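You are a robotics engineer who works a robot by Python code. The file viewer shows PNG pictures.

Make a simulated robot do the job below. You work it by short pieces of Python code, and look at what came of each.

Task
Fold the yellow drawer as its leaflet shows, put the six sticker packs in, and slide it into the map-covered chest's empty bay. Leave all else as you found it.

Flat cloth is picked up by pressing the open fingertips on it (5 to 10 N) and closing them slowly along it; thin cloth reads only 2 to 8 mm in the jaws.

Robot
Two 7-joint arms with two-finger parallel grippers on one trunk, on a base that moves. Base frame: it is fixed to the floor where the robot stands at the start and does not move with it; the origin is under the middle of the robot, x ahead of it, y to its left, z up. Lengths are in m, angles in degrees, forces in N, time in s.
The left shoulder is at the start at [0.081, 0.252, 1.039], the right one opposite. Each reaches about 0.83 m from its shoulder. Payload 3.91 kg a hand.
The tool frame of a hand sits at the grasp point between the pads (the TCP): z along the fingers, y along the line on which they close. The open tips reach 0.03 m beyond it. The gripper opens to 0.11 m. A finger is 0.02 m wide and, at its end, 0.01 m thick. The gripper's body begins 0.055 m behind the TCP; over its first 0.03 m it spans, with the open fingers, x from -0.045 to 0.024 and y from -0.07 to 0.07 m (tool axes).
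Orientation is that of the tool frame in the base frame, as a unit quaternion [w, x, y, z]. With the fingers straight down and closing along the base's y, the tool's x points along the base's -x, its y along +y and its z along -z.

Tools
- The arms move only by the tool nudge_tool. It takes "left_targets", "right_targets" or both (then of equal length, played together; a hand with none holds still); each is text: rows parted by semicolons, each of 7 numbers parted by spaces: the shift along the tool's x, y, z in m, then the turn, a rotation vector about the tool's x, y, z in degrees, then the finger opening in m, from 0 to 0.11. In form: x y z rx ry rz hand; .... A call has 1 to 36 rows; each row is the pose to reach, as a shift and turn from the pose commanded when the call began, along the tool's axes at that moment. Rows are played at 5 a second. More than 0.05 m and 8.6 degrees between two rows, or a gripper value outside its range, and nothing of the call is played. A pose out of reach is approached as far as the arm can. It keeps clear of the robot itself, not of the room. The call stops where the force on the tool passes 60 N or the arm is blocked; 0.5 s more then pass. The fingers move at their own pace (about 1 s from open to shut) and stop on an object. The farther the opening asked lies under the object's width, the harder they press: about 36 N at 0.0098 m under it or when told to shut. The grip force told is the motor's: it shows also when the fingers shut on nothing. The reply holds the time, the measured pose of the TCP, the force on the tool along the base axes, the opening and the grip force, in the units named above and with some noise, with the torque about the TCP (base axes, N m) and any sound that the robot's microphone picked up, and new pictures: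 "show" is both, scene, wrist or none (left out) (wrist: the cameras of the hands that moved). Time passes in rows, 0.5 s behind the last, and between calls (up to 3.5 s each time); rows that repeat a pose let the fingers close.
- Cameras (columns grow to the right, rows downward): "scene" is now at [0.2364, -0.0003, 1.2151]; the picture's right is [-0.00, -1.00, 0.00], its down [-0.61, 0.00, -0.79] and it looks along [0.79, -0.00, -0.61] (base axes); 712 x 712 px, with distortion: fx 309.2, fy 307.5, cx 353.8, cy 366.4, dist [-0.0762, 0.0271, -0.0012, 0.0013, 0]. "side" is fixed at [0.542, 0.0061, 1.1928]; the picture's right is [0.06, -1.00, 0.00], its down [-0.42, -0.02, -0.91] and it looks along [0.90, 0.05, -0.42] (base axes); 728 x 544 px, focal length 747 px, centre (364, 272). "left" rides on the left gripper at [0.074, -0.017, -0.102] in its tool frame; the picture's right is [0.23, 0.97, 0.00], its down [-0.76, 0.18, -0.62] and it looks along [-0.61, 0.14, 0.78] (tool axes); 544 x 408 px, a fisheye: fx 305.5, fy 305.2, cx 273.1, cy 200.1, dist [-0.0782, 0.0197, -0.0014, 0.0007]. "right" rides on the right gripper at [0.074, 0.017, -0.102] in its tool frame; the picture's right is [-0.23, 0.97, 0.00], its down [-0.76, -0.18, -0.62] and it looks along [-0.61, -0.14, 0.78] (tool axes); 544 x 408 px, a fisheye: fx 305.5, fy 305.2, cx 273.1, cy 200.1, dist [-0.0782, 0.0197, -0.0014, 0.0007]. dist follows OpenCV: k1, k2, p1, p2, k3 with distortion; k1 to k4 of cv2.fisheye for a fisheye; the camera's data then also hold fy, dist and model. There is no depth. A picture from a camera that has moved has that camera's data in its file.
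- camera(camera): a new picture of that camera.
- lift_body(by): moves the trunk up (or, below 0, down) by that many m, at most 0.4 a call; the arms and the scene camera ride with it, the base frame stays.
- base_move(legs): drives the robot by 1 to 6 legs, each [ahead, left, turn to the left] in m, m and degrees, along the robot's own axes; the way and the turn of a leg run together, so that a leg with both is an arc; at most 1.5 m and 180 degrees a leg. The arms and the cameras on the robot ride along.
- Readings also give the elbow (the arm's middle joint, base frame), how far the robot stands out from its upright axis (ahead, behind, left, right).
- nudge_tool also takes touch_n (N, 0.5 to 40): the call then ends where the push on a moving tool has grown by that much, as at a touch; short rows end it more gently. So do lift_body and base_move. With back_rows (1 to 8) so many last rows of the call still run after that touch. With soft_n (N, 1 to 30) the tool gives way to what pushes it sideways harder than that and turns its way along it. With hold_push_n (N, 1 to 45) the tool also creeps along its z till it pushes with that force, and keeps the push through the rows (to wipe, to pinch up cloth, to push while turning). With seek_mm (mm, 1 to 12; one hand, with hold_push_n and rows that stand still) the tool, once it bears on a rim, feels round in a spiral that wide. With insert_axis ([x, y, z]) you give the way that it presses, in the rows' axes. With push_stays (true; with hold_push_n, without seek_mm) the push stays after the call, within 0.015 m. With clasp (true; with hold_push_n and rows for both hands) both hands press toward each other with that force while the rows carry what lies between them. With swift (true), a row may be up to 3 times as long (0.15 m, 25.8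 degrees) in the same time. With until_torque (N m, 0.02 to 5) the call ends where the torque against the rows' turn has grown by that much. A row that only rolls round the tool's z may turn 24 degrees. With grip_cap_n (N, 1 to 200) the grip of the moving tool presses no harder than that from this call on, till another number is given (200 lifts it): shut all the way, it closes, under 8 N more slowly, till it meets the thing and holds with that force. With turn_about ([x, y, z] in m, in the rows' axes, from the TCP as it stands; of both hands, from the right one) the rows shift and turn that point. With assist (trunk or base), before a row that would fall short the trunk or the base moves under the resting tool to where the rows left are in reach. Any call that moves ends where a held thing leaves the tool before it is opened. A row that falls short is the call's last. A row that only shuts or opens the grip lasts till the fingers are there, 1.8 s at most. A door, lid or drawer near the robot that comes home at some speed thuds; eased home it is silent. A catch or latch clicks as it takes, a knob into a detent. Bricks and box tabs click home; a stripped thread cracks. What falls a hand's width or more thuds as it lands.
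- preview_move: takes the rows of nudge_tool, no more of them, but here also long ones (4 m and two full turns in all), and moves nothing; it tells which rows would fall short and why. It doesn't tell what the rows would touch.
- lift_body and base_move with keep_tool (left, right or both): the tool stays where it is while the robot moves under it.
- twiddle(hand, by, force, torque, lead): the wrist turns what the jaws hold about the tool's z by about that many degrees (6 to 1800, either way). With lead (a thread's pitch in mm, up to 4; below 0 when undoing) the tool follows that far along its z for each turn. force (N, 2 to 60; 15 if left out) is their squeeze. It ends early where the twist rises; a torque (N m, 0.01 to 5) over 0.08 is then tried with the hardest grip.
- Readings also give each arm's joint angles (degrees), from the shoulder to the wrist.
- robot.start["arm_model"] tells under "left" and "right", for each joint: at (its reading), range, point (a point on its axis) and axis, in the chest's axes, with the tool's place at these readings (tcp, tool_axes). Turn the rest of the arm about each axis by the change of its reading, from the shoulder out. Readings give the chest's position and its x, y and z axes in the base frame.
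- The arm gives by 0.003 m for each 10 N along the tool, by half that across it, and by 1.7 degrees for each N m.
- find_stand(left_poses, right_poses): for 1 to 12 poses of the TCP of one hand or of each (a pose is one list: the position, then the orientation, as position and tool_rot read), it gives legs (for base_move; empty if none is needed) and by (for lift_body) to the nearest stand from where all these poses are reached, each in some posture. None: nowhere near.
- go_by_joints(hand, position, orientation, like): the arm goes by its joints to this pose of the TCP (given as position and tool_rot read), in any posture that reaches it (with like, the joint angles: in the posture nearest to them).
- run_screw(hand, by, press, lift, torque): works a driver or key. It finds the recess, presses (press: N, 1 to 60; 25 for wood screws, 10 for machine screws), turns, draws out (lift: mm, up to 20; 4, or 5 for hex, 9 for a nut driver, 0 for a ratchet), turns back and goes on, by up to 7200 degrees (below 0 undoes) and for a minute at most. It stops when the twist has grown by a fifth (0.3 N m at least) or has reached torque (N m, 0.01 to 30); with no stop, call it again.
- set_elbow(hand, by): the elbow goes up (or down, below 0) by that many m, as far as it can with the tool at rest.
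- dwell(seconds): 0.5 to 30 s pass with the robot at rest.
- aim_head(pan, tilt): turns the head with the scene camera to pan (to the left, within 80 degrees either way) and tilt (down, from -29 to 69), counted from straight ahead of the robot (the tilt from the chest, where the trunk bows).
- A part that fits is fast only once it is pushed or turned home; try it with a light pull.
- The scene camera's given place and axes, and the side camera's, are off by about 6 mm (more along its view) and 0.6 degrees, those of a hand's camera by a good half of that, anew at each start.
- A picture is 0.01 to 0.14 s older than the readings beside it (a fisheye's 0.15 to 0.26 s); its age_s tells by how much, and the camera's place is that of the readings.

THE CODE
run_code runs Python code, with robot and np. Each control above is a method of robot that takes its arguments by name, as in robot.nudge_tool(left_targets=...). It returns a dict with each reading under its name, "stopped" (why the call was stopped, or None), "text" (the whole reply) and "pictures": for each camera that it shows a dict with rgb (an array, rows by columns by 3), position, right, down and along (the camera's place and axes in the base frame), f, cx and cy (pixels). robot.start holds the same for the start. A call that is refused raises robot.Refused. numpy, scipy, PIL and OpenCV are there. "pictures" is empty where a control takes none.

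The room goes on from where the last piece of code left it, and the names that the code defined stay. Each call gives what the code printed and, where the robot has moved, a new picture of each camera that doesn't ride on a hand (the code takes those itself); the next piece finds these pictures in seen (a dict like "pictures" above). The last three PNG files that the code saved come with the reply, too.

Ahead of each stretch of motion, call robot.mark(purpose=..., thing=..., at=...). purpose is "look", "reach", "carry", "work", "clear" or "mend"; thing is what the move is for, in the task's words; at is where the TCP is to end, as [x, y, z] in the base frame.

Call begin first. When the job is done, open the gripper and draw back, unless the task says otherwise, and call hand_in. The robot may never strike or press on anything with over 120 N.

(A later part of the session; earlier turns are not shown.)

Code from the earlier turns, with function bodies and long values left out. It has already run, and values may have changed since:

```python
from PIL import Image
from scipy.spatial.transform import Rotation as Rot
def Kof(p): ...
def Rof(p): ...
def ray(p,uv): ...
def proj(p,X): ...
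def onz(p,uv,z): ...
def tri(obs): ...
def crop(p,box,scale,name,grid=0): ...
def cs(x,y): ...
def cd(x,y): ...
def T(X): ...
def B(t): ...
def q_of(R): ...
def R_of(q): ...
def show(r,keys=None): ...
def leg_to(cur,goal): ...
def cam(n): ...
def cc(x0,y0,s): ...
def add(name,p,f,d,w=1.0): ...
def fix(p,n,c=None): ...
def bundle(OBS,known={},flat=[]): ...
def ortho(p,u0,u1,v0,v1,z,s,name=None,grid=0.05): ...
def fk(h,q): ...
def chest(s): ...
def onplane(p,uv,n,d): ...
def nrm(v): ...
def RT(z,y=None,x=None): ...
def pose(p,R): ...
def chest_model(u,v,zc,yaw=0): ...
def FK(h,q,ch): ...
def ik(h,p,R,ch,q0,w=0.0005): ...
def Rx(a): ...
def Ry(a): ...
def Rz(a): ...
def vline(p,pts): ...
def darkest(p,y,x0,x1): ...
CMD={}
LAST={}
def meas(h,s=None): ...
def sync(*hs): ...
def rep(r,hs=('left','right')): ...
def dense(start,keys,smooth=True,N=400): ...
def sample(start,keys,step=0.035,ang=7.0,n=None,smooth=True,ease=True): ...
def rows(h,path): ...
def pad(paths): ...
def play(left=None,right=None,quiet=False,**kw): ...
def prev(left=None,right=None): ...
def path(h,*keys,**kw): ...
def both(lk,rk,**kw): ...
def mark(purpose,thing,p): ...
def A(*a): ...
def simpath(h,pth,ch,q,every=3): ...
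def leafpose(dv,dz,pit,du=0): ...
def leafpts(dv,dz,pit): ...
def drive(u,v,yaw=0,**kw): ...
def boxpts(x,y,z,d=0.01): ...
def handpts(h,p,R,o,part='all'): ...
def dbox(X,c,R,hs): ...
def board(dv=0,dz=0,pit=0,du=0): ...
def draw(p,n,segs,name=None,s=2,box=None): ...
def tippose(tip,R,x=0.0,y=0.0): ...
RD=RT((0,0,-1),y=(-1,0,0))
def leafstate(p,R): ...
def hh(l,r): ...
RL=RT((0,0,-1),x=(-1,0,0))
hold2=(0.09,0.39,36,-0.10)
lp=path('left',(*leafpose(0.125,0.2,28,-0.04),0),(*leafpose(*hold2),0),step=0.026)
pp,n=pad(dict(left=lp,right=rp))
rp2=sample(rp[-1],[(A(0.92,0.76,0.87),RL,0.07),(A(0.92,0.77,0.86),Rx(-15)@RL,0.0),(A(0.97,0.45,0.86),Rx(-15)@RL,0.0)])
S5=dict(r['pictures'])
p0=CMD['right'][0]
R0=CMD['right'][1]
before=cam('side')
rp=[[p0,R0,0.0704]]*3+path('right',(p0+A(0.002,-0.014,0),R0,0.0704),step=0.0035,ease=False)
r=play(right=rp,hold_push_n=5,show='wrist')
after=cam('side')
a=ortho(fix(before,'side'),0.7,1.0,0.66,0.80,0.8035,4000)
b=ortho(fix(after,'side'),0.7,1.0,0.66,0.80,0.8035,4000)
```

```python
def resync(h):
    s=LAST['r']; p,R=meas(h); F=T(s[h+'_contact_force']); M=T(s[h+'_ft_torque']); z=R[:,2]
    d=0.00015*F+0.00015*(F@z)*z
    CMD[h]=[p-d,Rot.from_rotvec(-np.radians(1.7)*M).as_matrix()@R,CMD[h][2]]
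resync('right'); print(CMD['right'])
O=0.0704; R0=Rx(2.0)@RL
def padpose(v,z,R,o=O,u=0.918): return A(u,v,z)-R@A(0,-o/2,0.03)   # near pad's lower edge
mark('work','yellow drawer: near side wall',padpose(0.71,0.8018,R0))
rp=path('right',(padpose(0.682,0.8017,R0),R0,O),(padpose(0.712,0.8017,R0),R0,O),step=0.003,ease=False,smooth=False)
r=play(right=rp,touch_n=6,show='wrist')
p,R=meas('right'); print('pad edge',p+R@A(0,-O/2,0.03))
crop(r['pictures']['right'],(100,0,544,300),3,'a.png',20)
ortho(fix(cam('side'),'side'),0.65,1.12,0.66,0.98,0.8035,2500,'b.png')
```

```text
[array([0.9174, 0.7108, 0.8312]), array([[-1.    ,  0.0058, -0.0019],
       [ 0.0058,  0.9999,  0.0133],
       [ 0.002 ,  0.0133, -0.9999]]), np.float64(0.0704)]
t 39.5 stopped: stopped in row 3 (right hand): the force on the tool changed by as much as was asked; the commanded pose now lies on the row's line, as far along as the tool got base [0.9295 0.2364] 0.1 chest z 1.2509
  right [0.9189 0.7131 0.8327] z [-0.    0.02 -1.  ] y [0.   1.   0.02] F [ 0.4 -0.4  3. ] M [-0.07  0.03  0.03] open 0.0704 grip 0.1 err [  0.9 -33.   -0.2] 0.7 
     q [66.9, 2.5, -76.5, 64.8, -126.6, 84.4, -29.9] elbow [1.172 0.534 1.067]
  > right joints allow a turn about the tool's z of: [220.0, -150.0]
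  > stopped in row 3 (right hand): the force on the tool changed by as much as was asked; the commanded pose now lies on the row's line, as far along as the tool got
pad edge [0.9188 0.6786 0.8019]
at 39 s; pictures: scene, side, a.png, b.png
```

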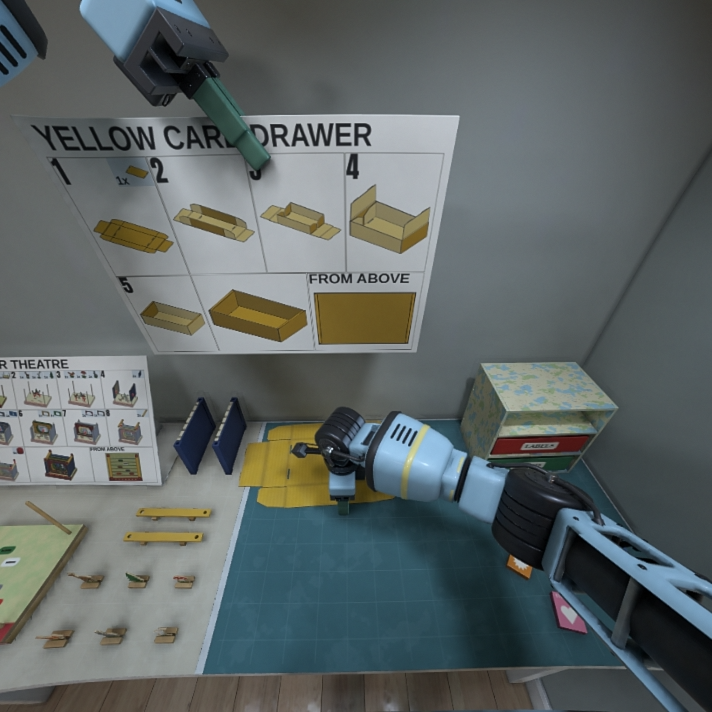

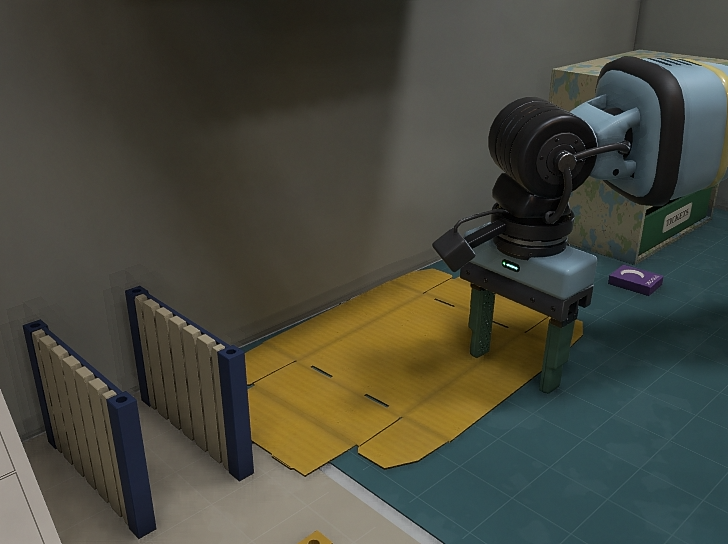

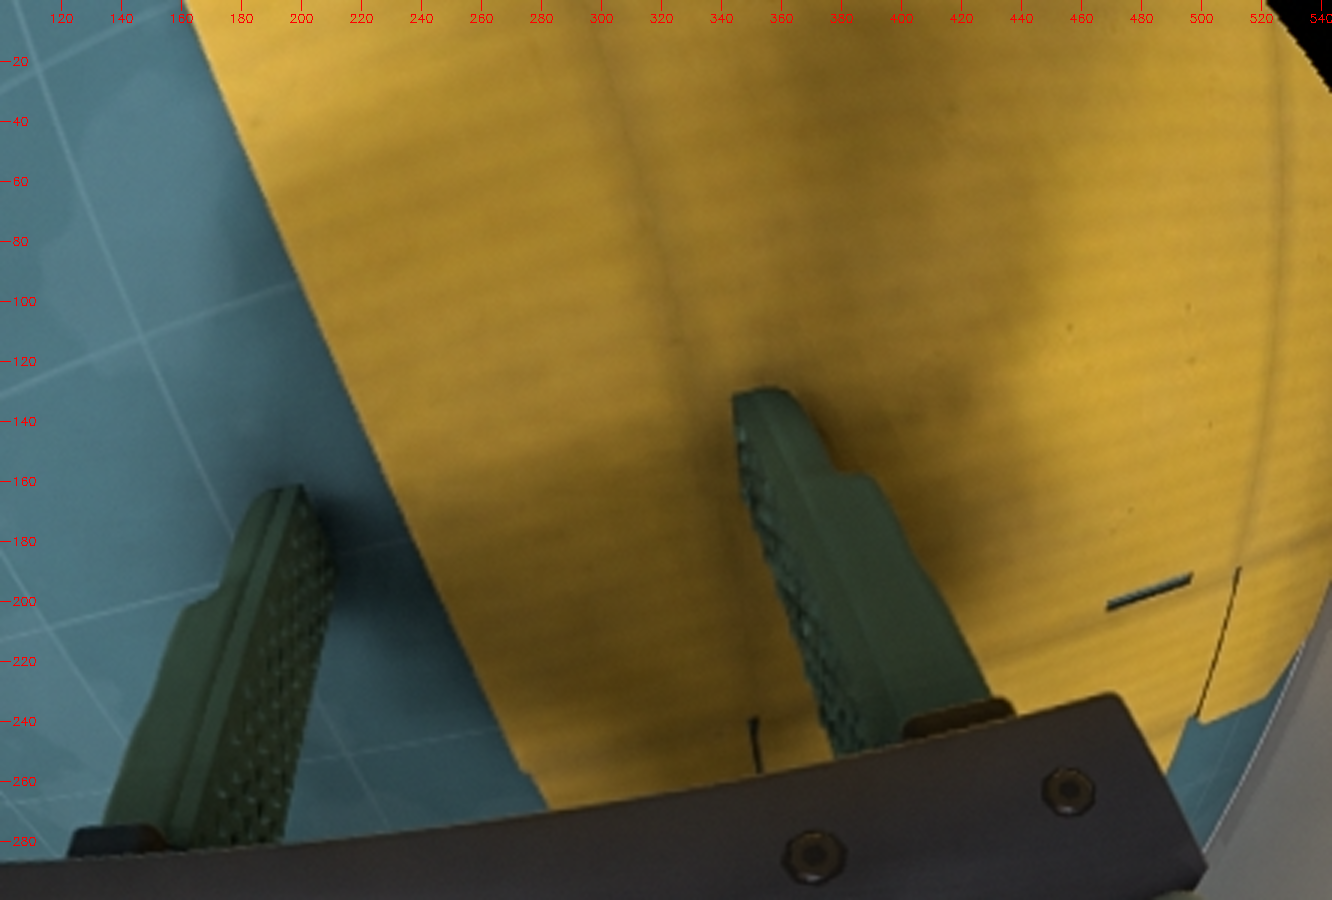

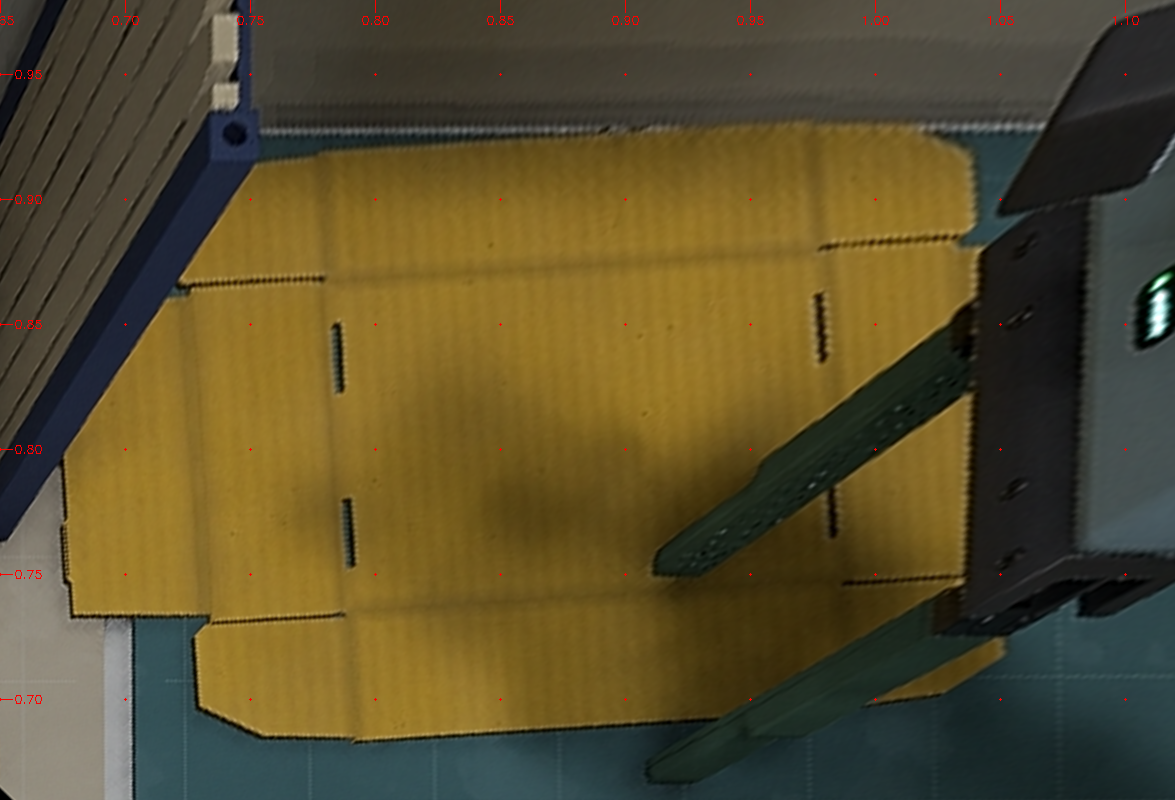

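```python
resync('right'); p0=CMD['right'][0]; print(p0+CMD['right'][1]@A(0,-O/2,0.03))
R0=Rx(2.0)@RL
rp=path('right',(padpose(0.684,0.8013,R0),R0,O),(padpose(0.716,0.8013,R0),R0,O),step=0.003,ease=False,smooth=False)
r=play(right=rp,touch_n=7,show='wrist')
p,R=meas('right'); print('pad edge',p+R@A(0,-O/2,0.03))
crop(r['pictures']['right'],(100,0,544,300),3,'a.png',20)
ortho(fix(cam('side'),'side'),0.65,1.12,0.66,0.98,0.8035,2500,'b.png')
```

```text
[0.9187 0.6788 0.8009]
t 40.6 stopped: stopped in row 3 (right hand): the force on the tool changed by as much as was asked; the commanded pose now lies on the row's line, as far along as the tool got base [0.9296 0.2365] 0.1 chest z 1.2509
  right [0.9178 0.7144 0.8336] z [ 0.    0.03 -1.  ] y [-0.    1.    0.03] F [0.7 2.2 2.1] M [-0.09 -0.02  0.  ] open 0.0704 grip 0.0 err [ -0.2 -35.8   1.1] 0.2 
     q [67.0, 2.5, -76.8, 64.9, -126.8, 84.2, -30.2] elbow [1.167 0.532 1.067]
  > right joints allow a turn about the tool's z of: [220.0, -150.0]
  > stopped in row 3 (right hand): the force on the tool changed by as much as was asked; the commanded pose now lies on the row's line, as far along as the tool got
pad edge [0.9179 0.6802 0.8025]
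at 41 s; pictures: scene, side, a.png, b.png
```

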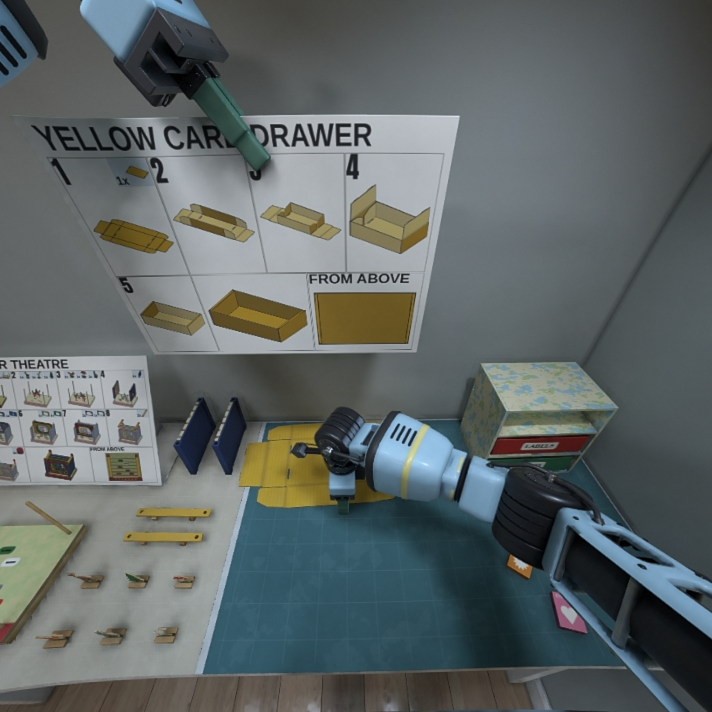

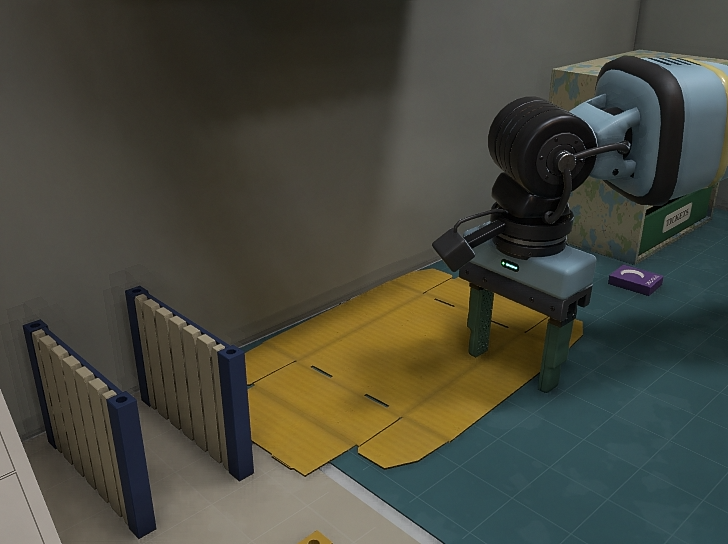

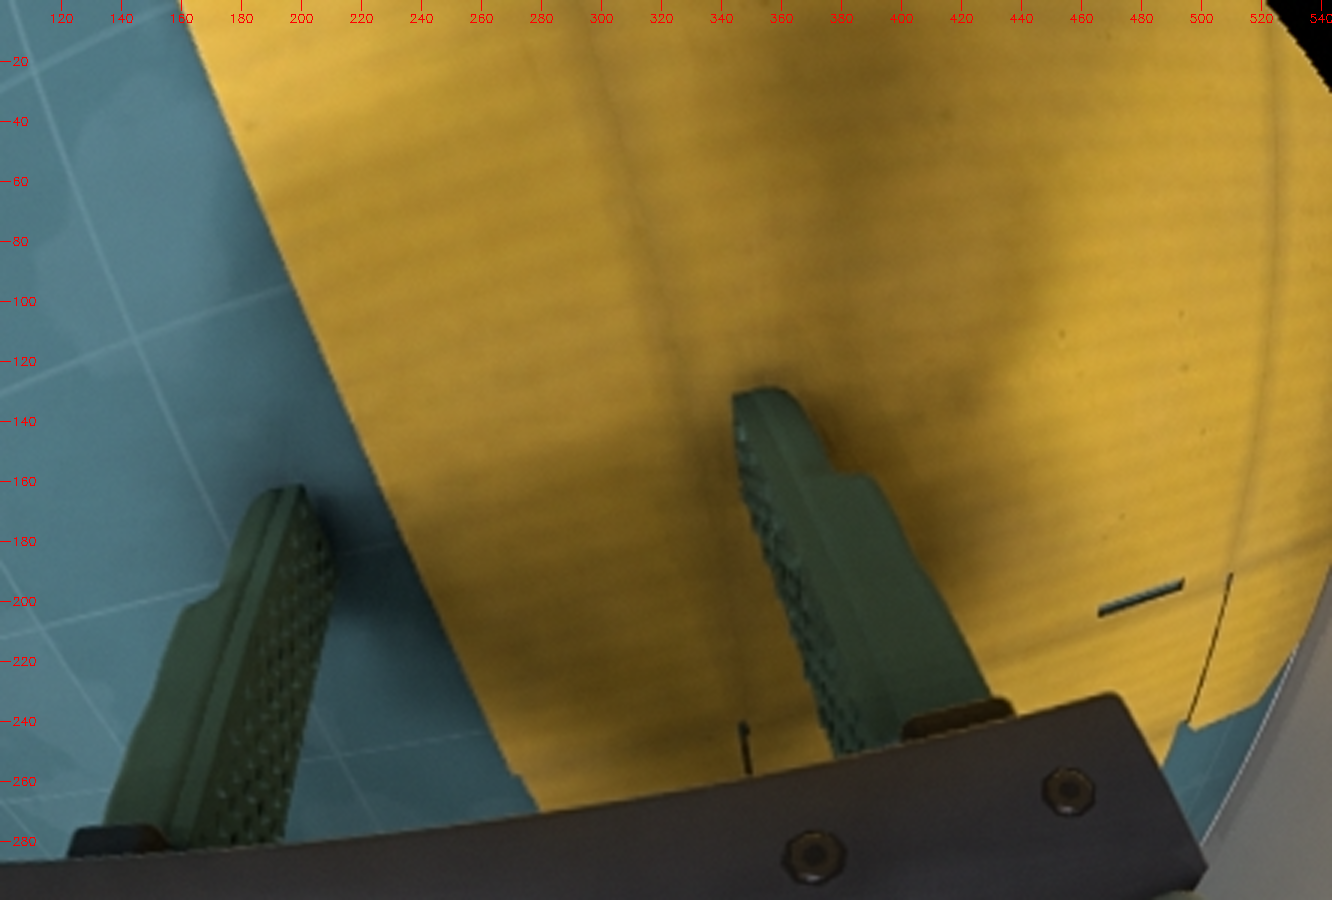

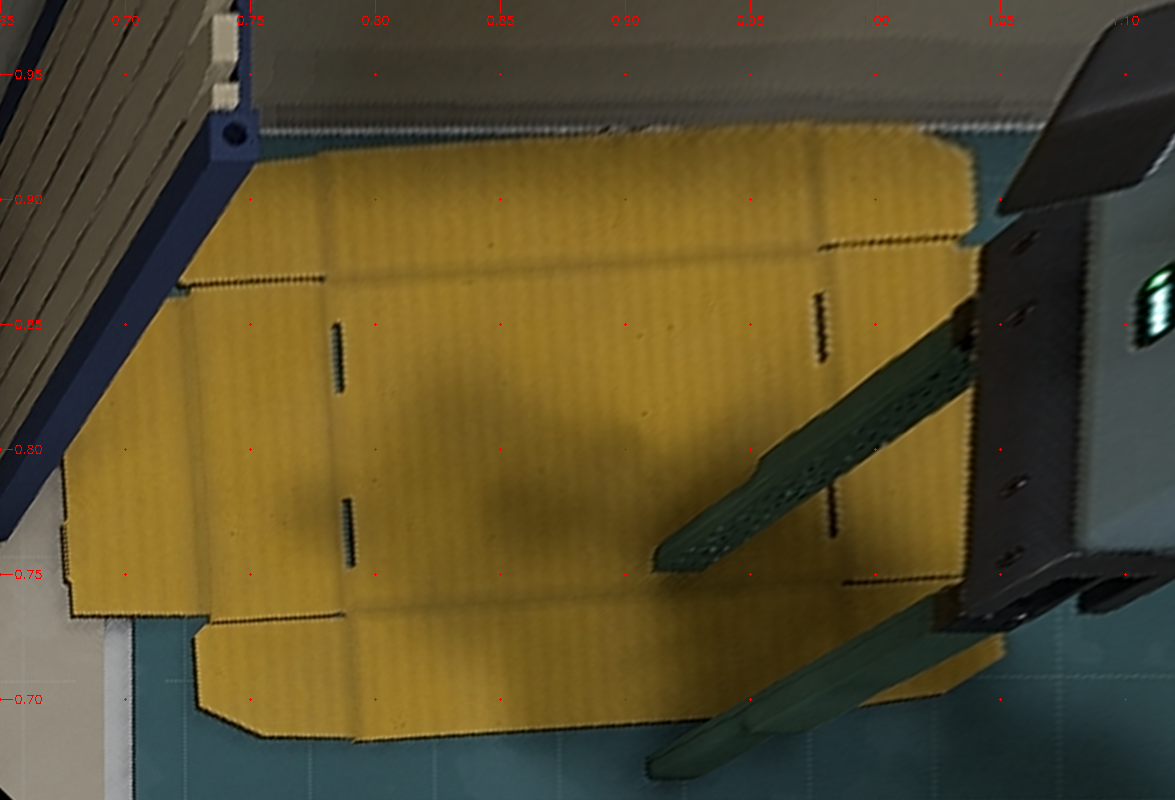

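```python
resync('right'); pe=CMD['right'][0]+CMD['right'][1]@A(0,-O/2,0.03); print(pe)
z0=pe[2]+0.0004
rp=path('right',(padpose(0.683,z0,R0),R0,O),(padpose(0.7045,z0,R0),R0,O),step=0.002,ease=False,smooth=False)
r=play(right=rp,hold_push_n=1.2,show='wrist')
p,R=meas('right'); print('pad edge',p+R@A(0,-O/2,0.03))
crop(r['pictures']['right'],(100,0,544,300),3,'a.png',20)
ortho(fix(cam('side'),'side'),0.65,1.12,0.66,0.98,0.8035,2500,'b.png')
```

```text
[0.9177 0.6799 0.8018]
t 43.6 stopped: None base [0.9296 0.2364] 0.1 chest z 1.2509
  right [0.9171 0.7389 0.8341] z [ 0.    0.04 -1.  ] y [-0.01  1.    0.04] F [ 0.6 -3.6  2.4] M [-0.18 -0.01  0.02] open 0.0706 grip 1.0 err [-0.9  0.3  0.7] 0.4 
     q [68.8, -0.2, -76.3, 57.1, -125.7, 82.1, -34.7] elbow [1.154 0.54  1.076]
  > right joints allow a turn about the tool's z of: [220.0, -140.0]
pad edge [0.9174 0.7049 0.8028]
at 44 s; pictures: scene, side, a.png, b.png
```

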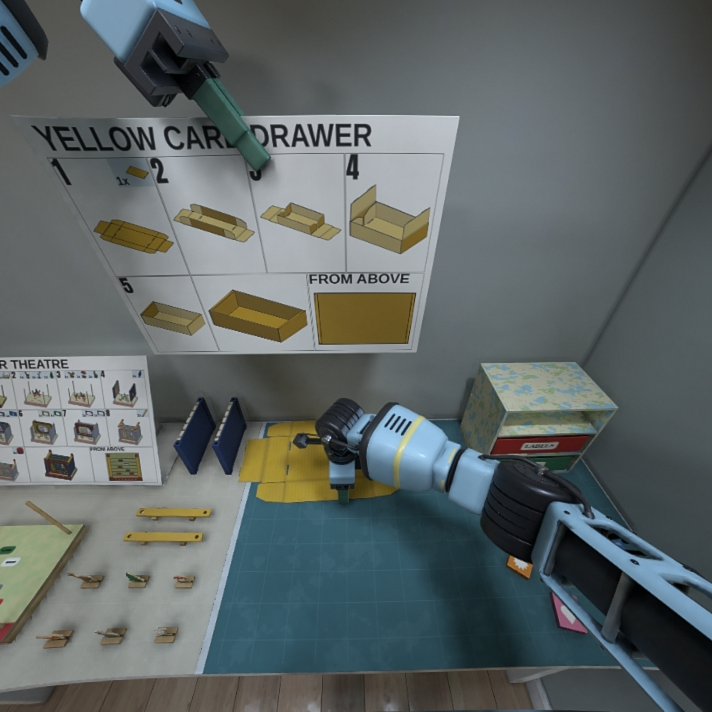

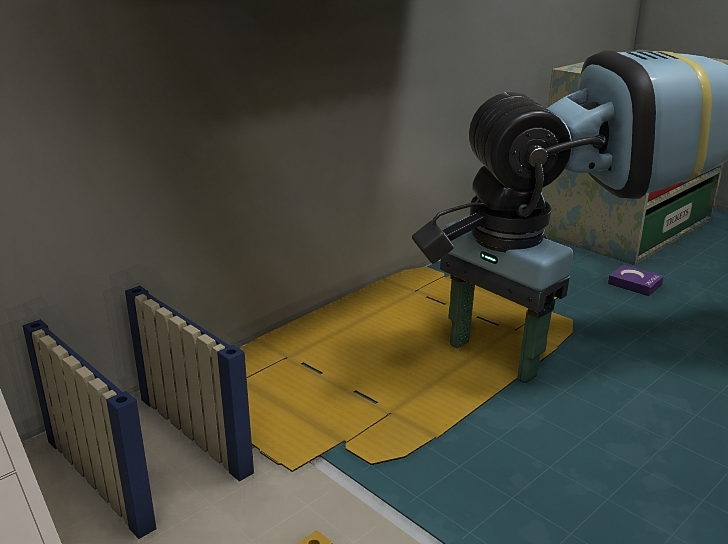

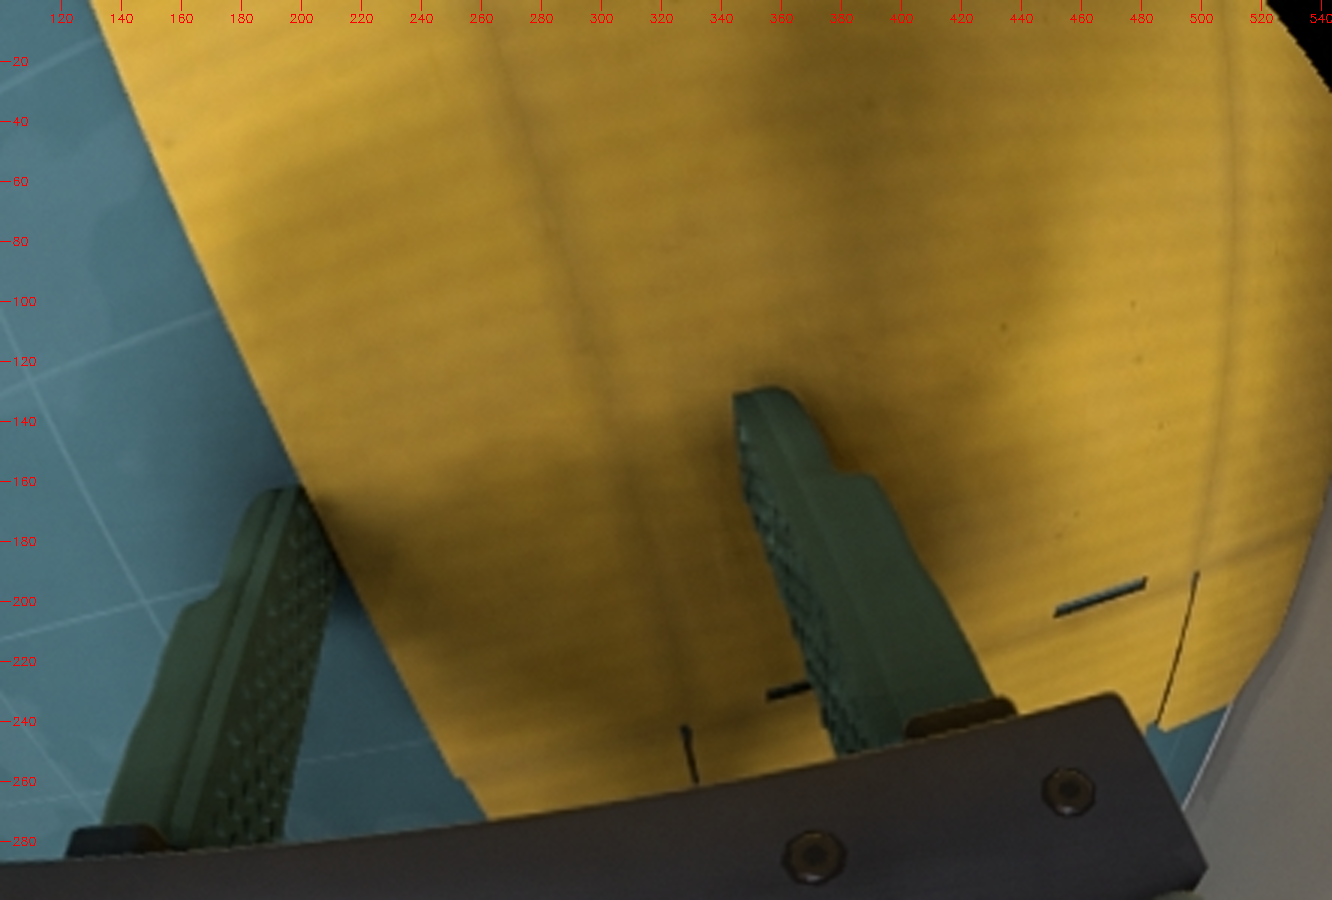

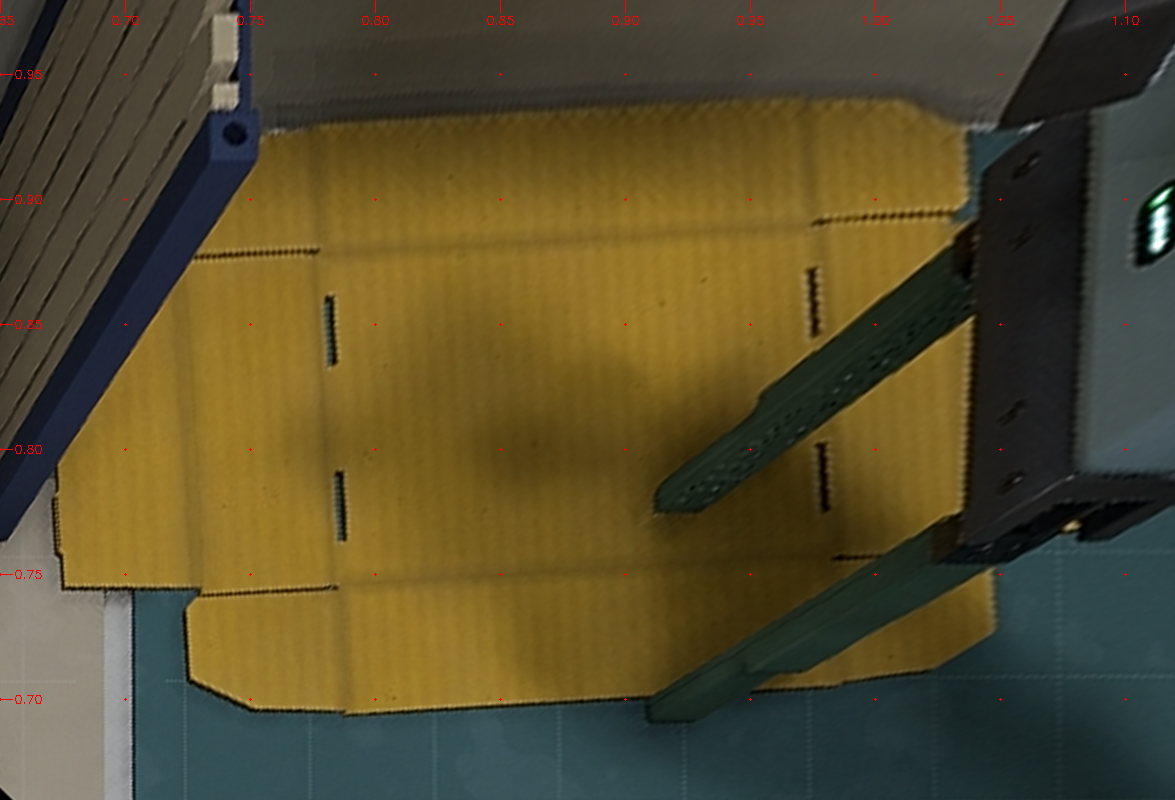

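```python
resync('right'); p0,R0,_=CMD['right']
ths=[0,0,0,0.7,1.5,3,5,8,11,14,18,22,26,30]
rp=[[p0+0.052*A(0,1-np.cos(np.radians(t)),np.sin(np.radians(t))),R0,O] for t in ths]
mark('work','yellow drawer: near side wall',rp[-1][0])
r=play(right=rp,hold_push_n=5,insert_axis=[float(x) for x in R0.T@A(0,1,0)],push_stays=True,show='wrist')
p,R=meas('right'); print('pad edge',p+R@A(0,-O/2,0.03))
crop(r['pictures']['right'],(100,0,544,300),3,'a.png',20)
crop(cam('side'),(230,220,620,490),3.5,'b.png',20)
```

```text
t 46.8 stopped: None base [0.9295 0.2364] 0.1 chest z 1.2509
  right [0.9183 0.7586 0.8595] z [ 0.    0.04 -1.  ] y [-0.    1.    0.04] F [-0.2 -0.3  0.3] M [-0.02  0.02  0.05] open 0.0702 grip 0.1 err [ 1.3 12.1  0.1] 0.1 
     q [72.0, -1.6, -75.1, 53.6, -124.0, 83.2, -37.2] elbow [1.144 0.548 1.092]
  > right joints allow a turn about the tool's z of: [220.0, -140.0]
  > right_still pressing with 5
pad edge [0.9185 0.7246 0.8281]
at 47 s; pictures: scene, side, a.png, b.png
```

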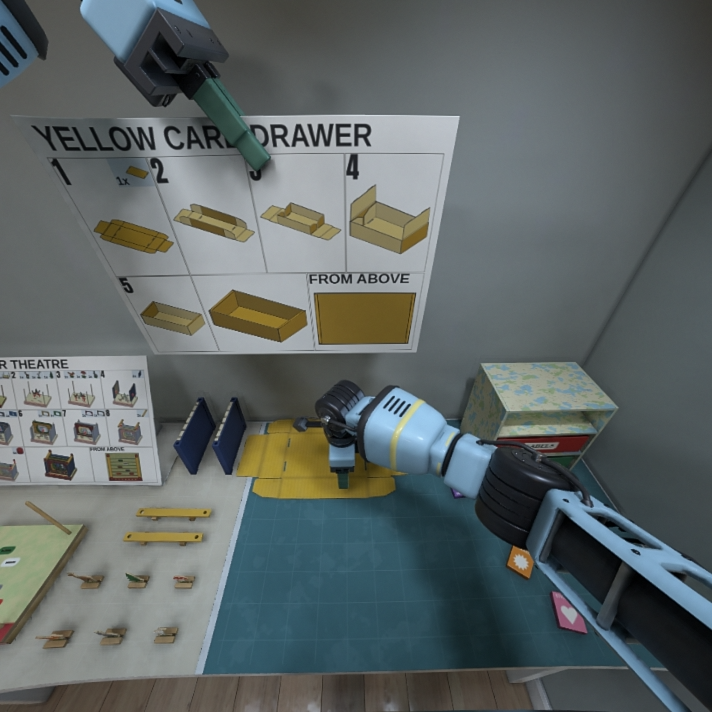

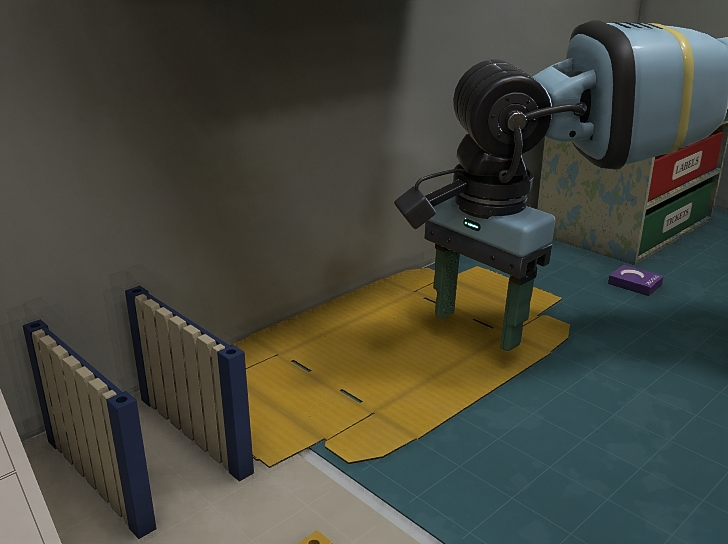

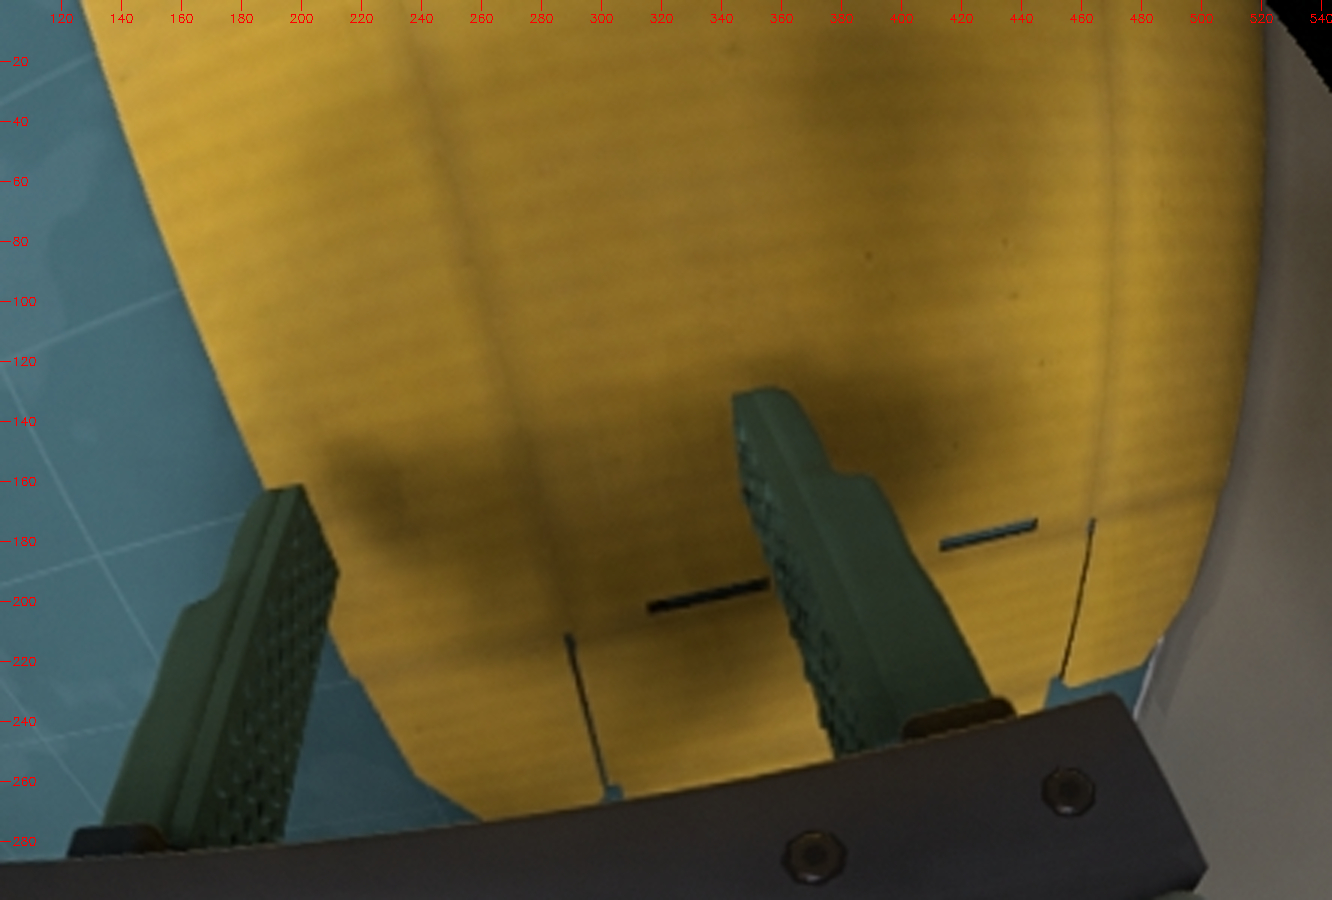

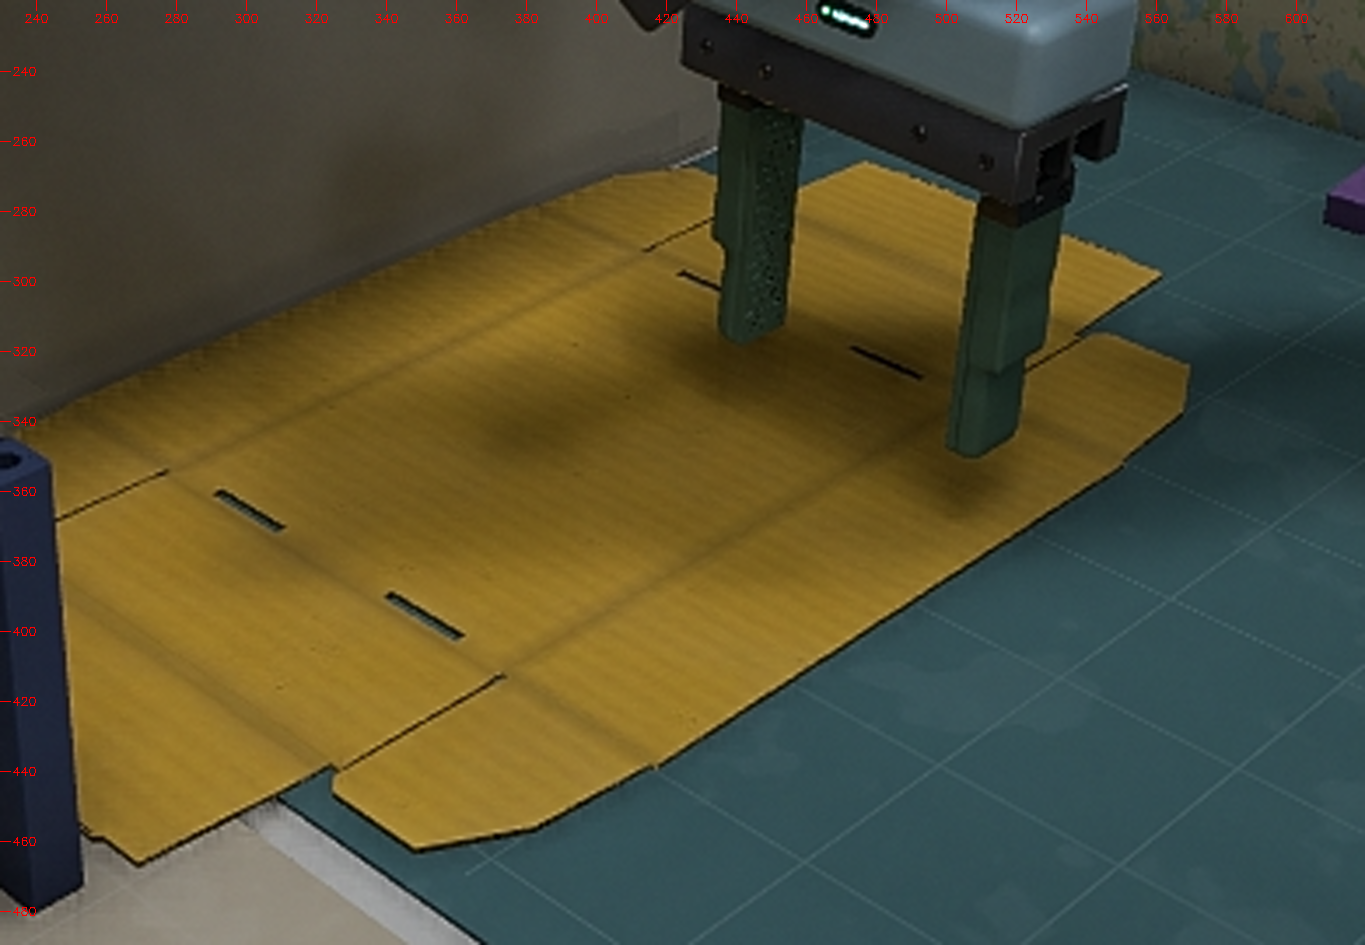

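```python
s6=cam('side'); h6=cam('right')
ortho(fix(s6,'side'),0.65,1.12,0.66,0.98,0.8035,3000,'a.png')
ortho(fix(h6,'right'),0.8,1.1,0.66,0.98,0.8035,3000,'b.png')
print(T(h6['position']))
```

```text
[0.8433 0.772  0.9617]
at 47 s; pictures: a.png, b.png
```

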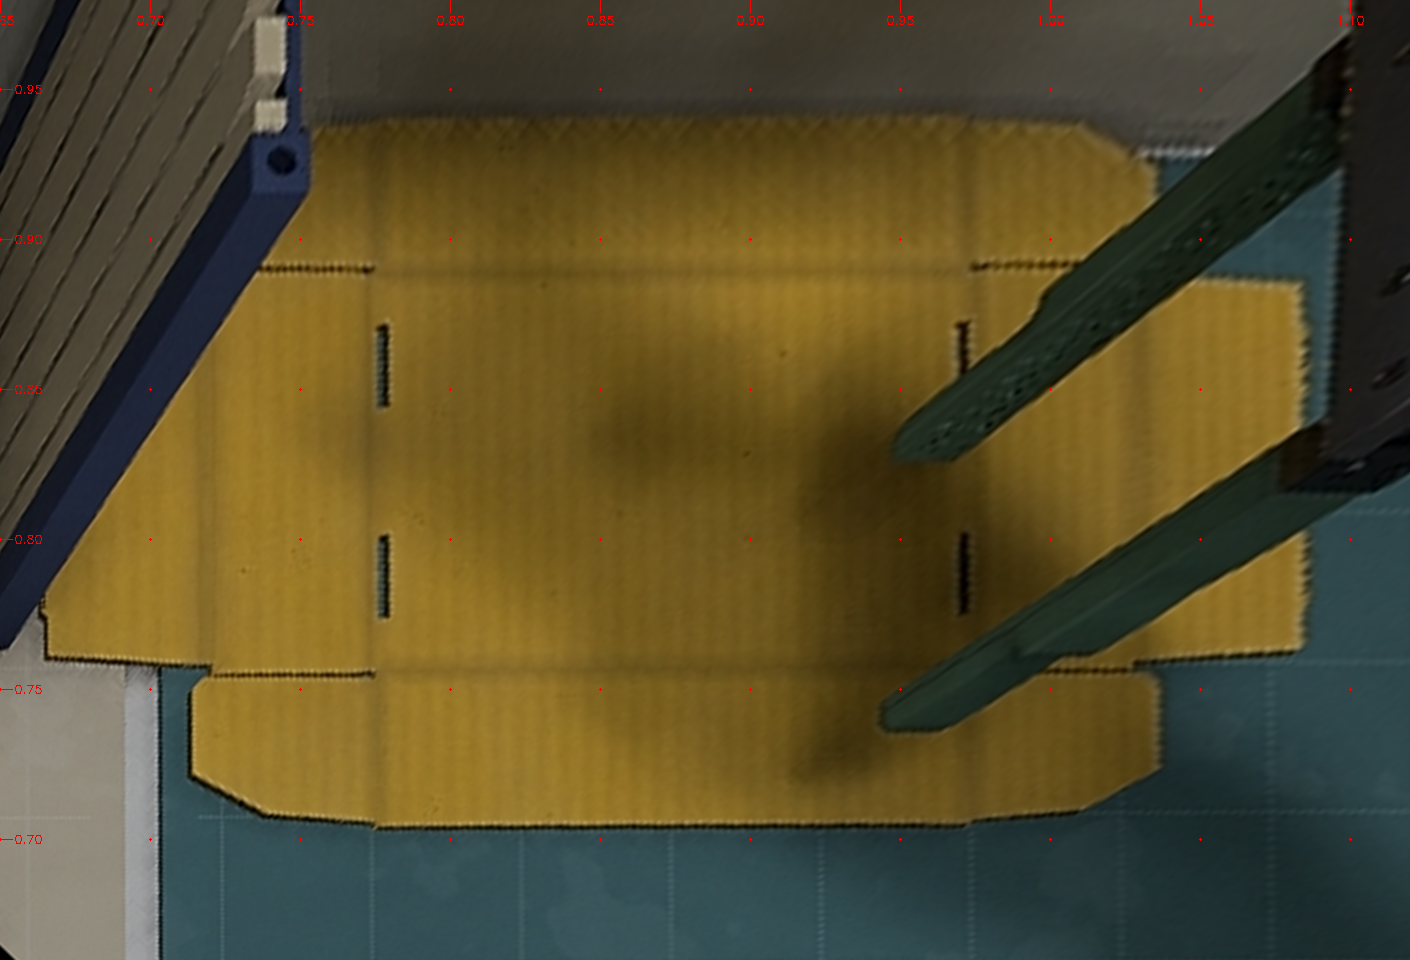

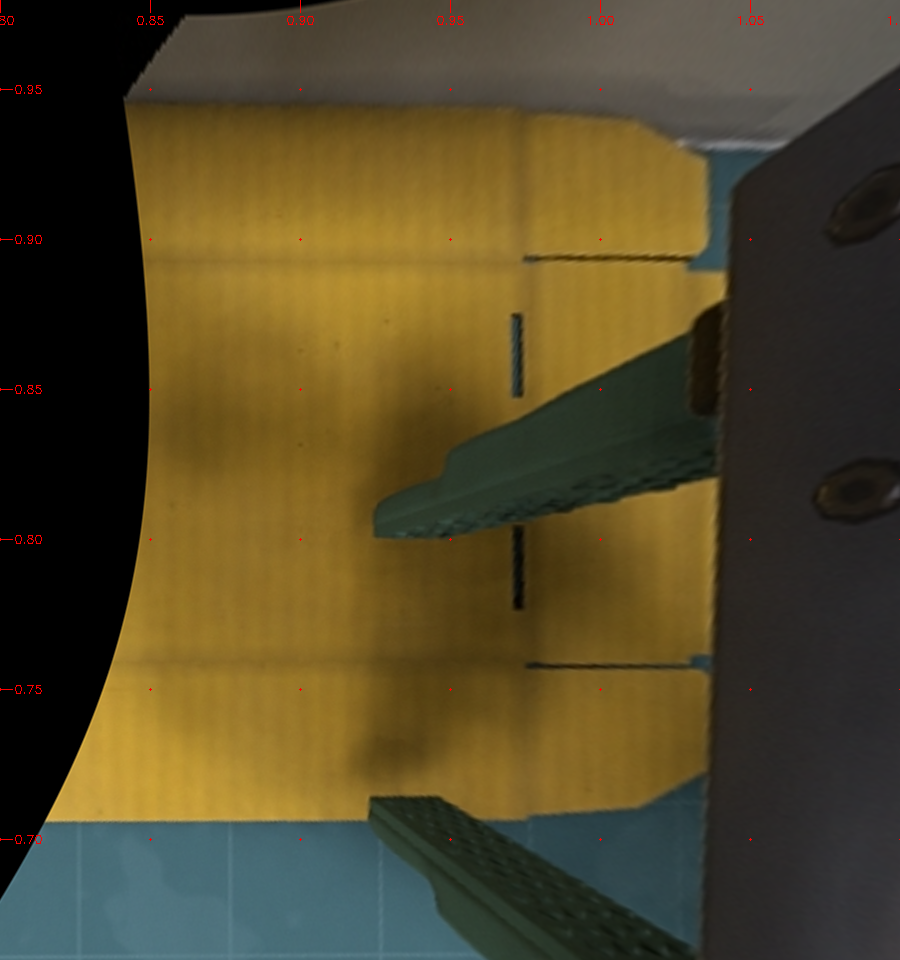

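```python
sync('right'); O=0.11; ZM=0.8024; ZC=0.8037
def padB(v,z,R,o=O,u=0.945): return A(u,v,z)-R@A(0,-o/2-0.0015,0.03)
R0=Rx(1.0)@RL
rp=path('right',(padB(0.703,0.818,R0),R0,O),(padB(0.699,ZM+0.002,R0),R0,O),step=0.012)
def arcpose(t,ro,pre=0.002,o=O):
    R=Rx(ro)@RL; rr=0.052-pre; t=np.radians(t); return [padB(0.757-rr*np.cos(t),ZM+0.0003+rr*np.sin(t),R,o),R,o]
test=[arcpose(t,ro) for t,ro in((0,1),(10,-4),(20,-8),(30,-7),(45,-3),(60,0),(75,0))]
prev(right=rp+test)
mark('mend','yellow drawer: near side wall',rp[-1][0])
r=play(right=rp)
p,R=meas('right'); print('pad edge',p+R@A(0,-O/2-0.0015,0.03))
```

```text
preview 12 rows: every row is in reach
t 48.1 stopped: None base [0.9296 0.2364] 0.1 chest z 1.2509
  right [0.9442 0.7575 0.8339] z [-0.    0.02 -1.  ] y [0.   1.   0.02] F [-0.  -0.7  0.2] M [-0.01 -0.01 -0.02] open 0.1098 grip 0.1 err [-0.8  2.6 -1.5] 0.3 
     q [70.0, 1.5, -75.6, 54.3, -123.5, 81.5, -38.6] elbow [1.163 0.543 1.084]
  > right joints allow a turn about the tool's z of: [220.0, -130.0]
pad edge [0.9439 0.7016 0.8028]
at 48 s; pictures: scene, side
```

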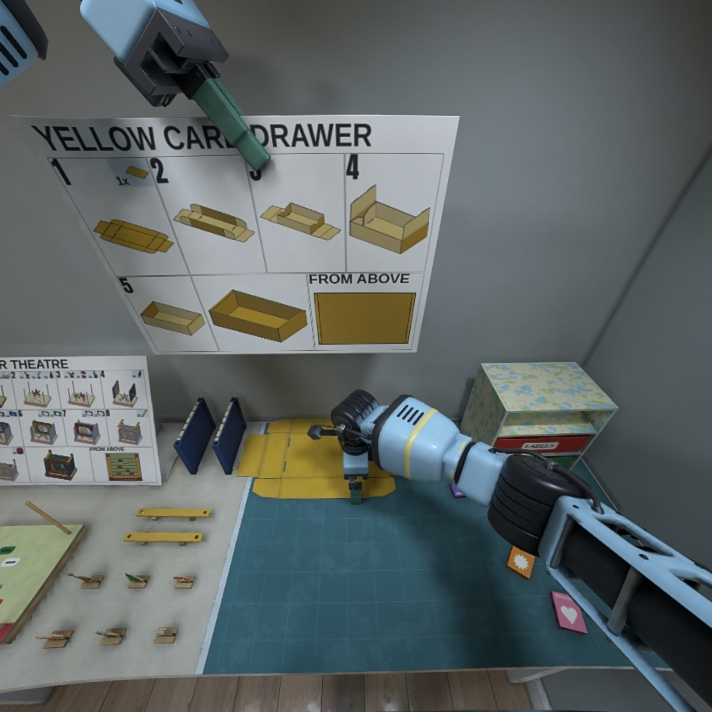

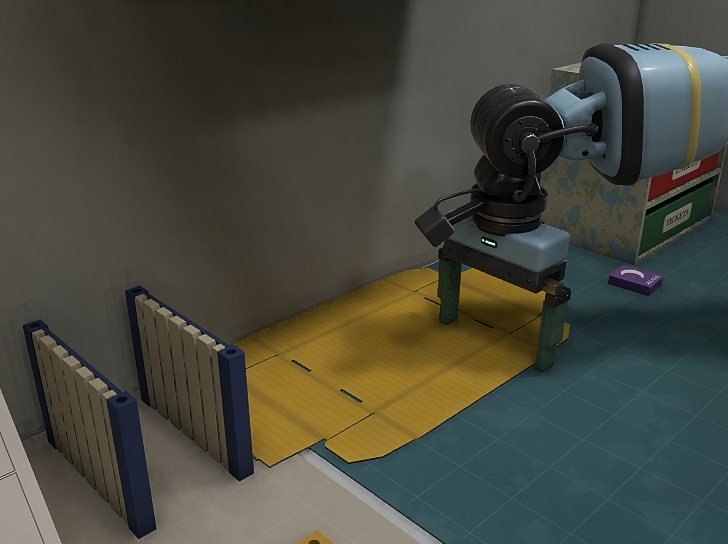

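```python
sync('right'); p0,R0,_=CMD['right']
mark('work','yellow drawer: near side wall',p0+A(0,0.006,0))
rp=[[p0+A(0,d,-0.0003),R0,O] for d in(0,0.001,0.0025,0.004,0.005,0.0058)]
r=play(right=rp,hold_push_n=1.2,show='wrist')
p,R=meas('right'); print('pad edge',p+R@A(0,-O/2-0.0015,0.03),np.degrees(np.arcsin(R[2,1])))
crop(r['pictures']['right'],(110,140,240,240),9,'a.png',10)
crop(cam('side'),(490,320,600,400),10,'b.png',10)
```

```text
t 49.7 stopped: None base [0.9296 0.2364] 0.1 chest z 1.2509
  right [0.9446 0.7624 0.8335] z [-0.    0.02 -1.  ] y [0.   1.   0.02] F [ 1.5 -2.   3. ] M [-0.12 -0.04  0.02] open 0.1098 grip 0.0 err [ 0.4 -0.9 -0.1] 0.2 
     q [70.3, 0.5, -75.5, 51.6, -123.1, 80.9, -40.1] elbow [1.155 0.544 1.085]
  > right joints allow a turn about the tool's z of: [220.0, -130.0]
pad edge [0.9444 0.7064 0.8026] 0.9371209489974731
at 50 s; pictures: scene, side, a.png, b.png
```

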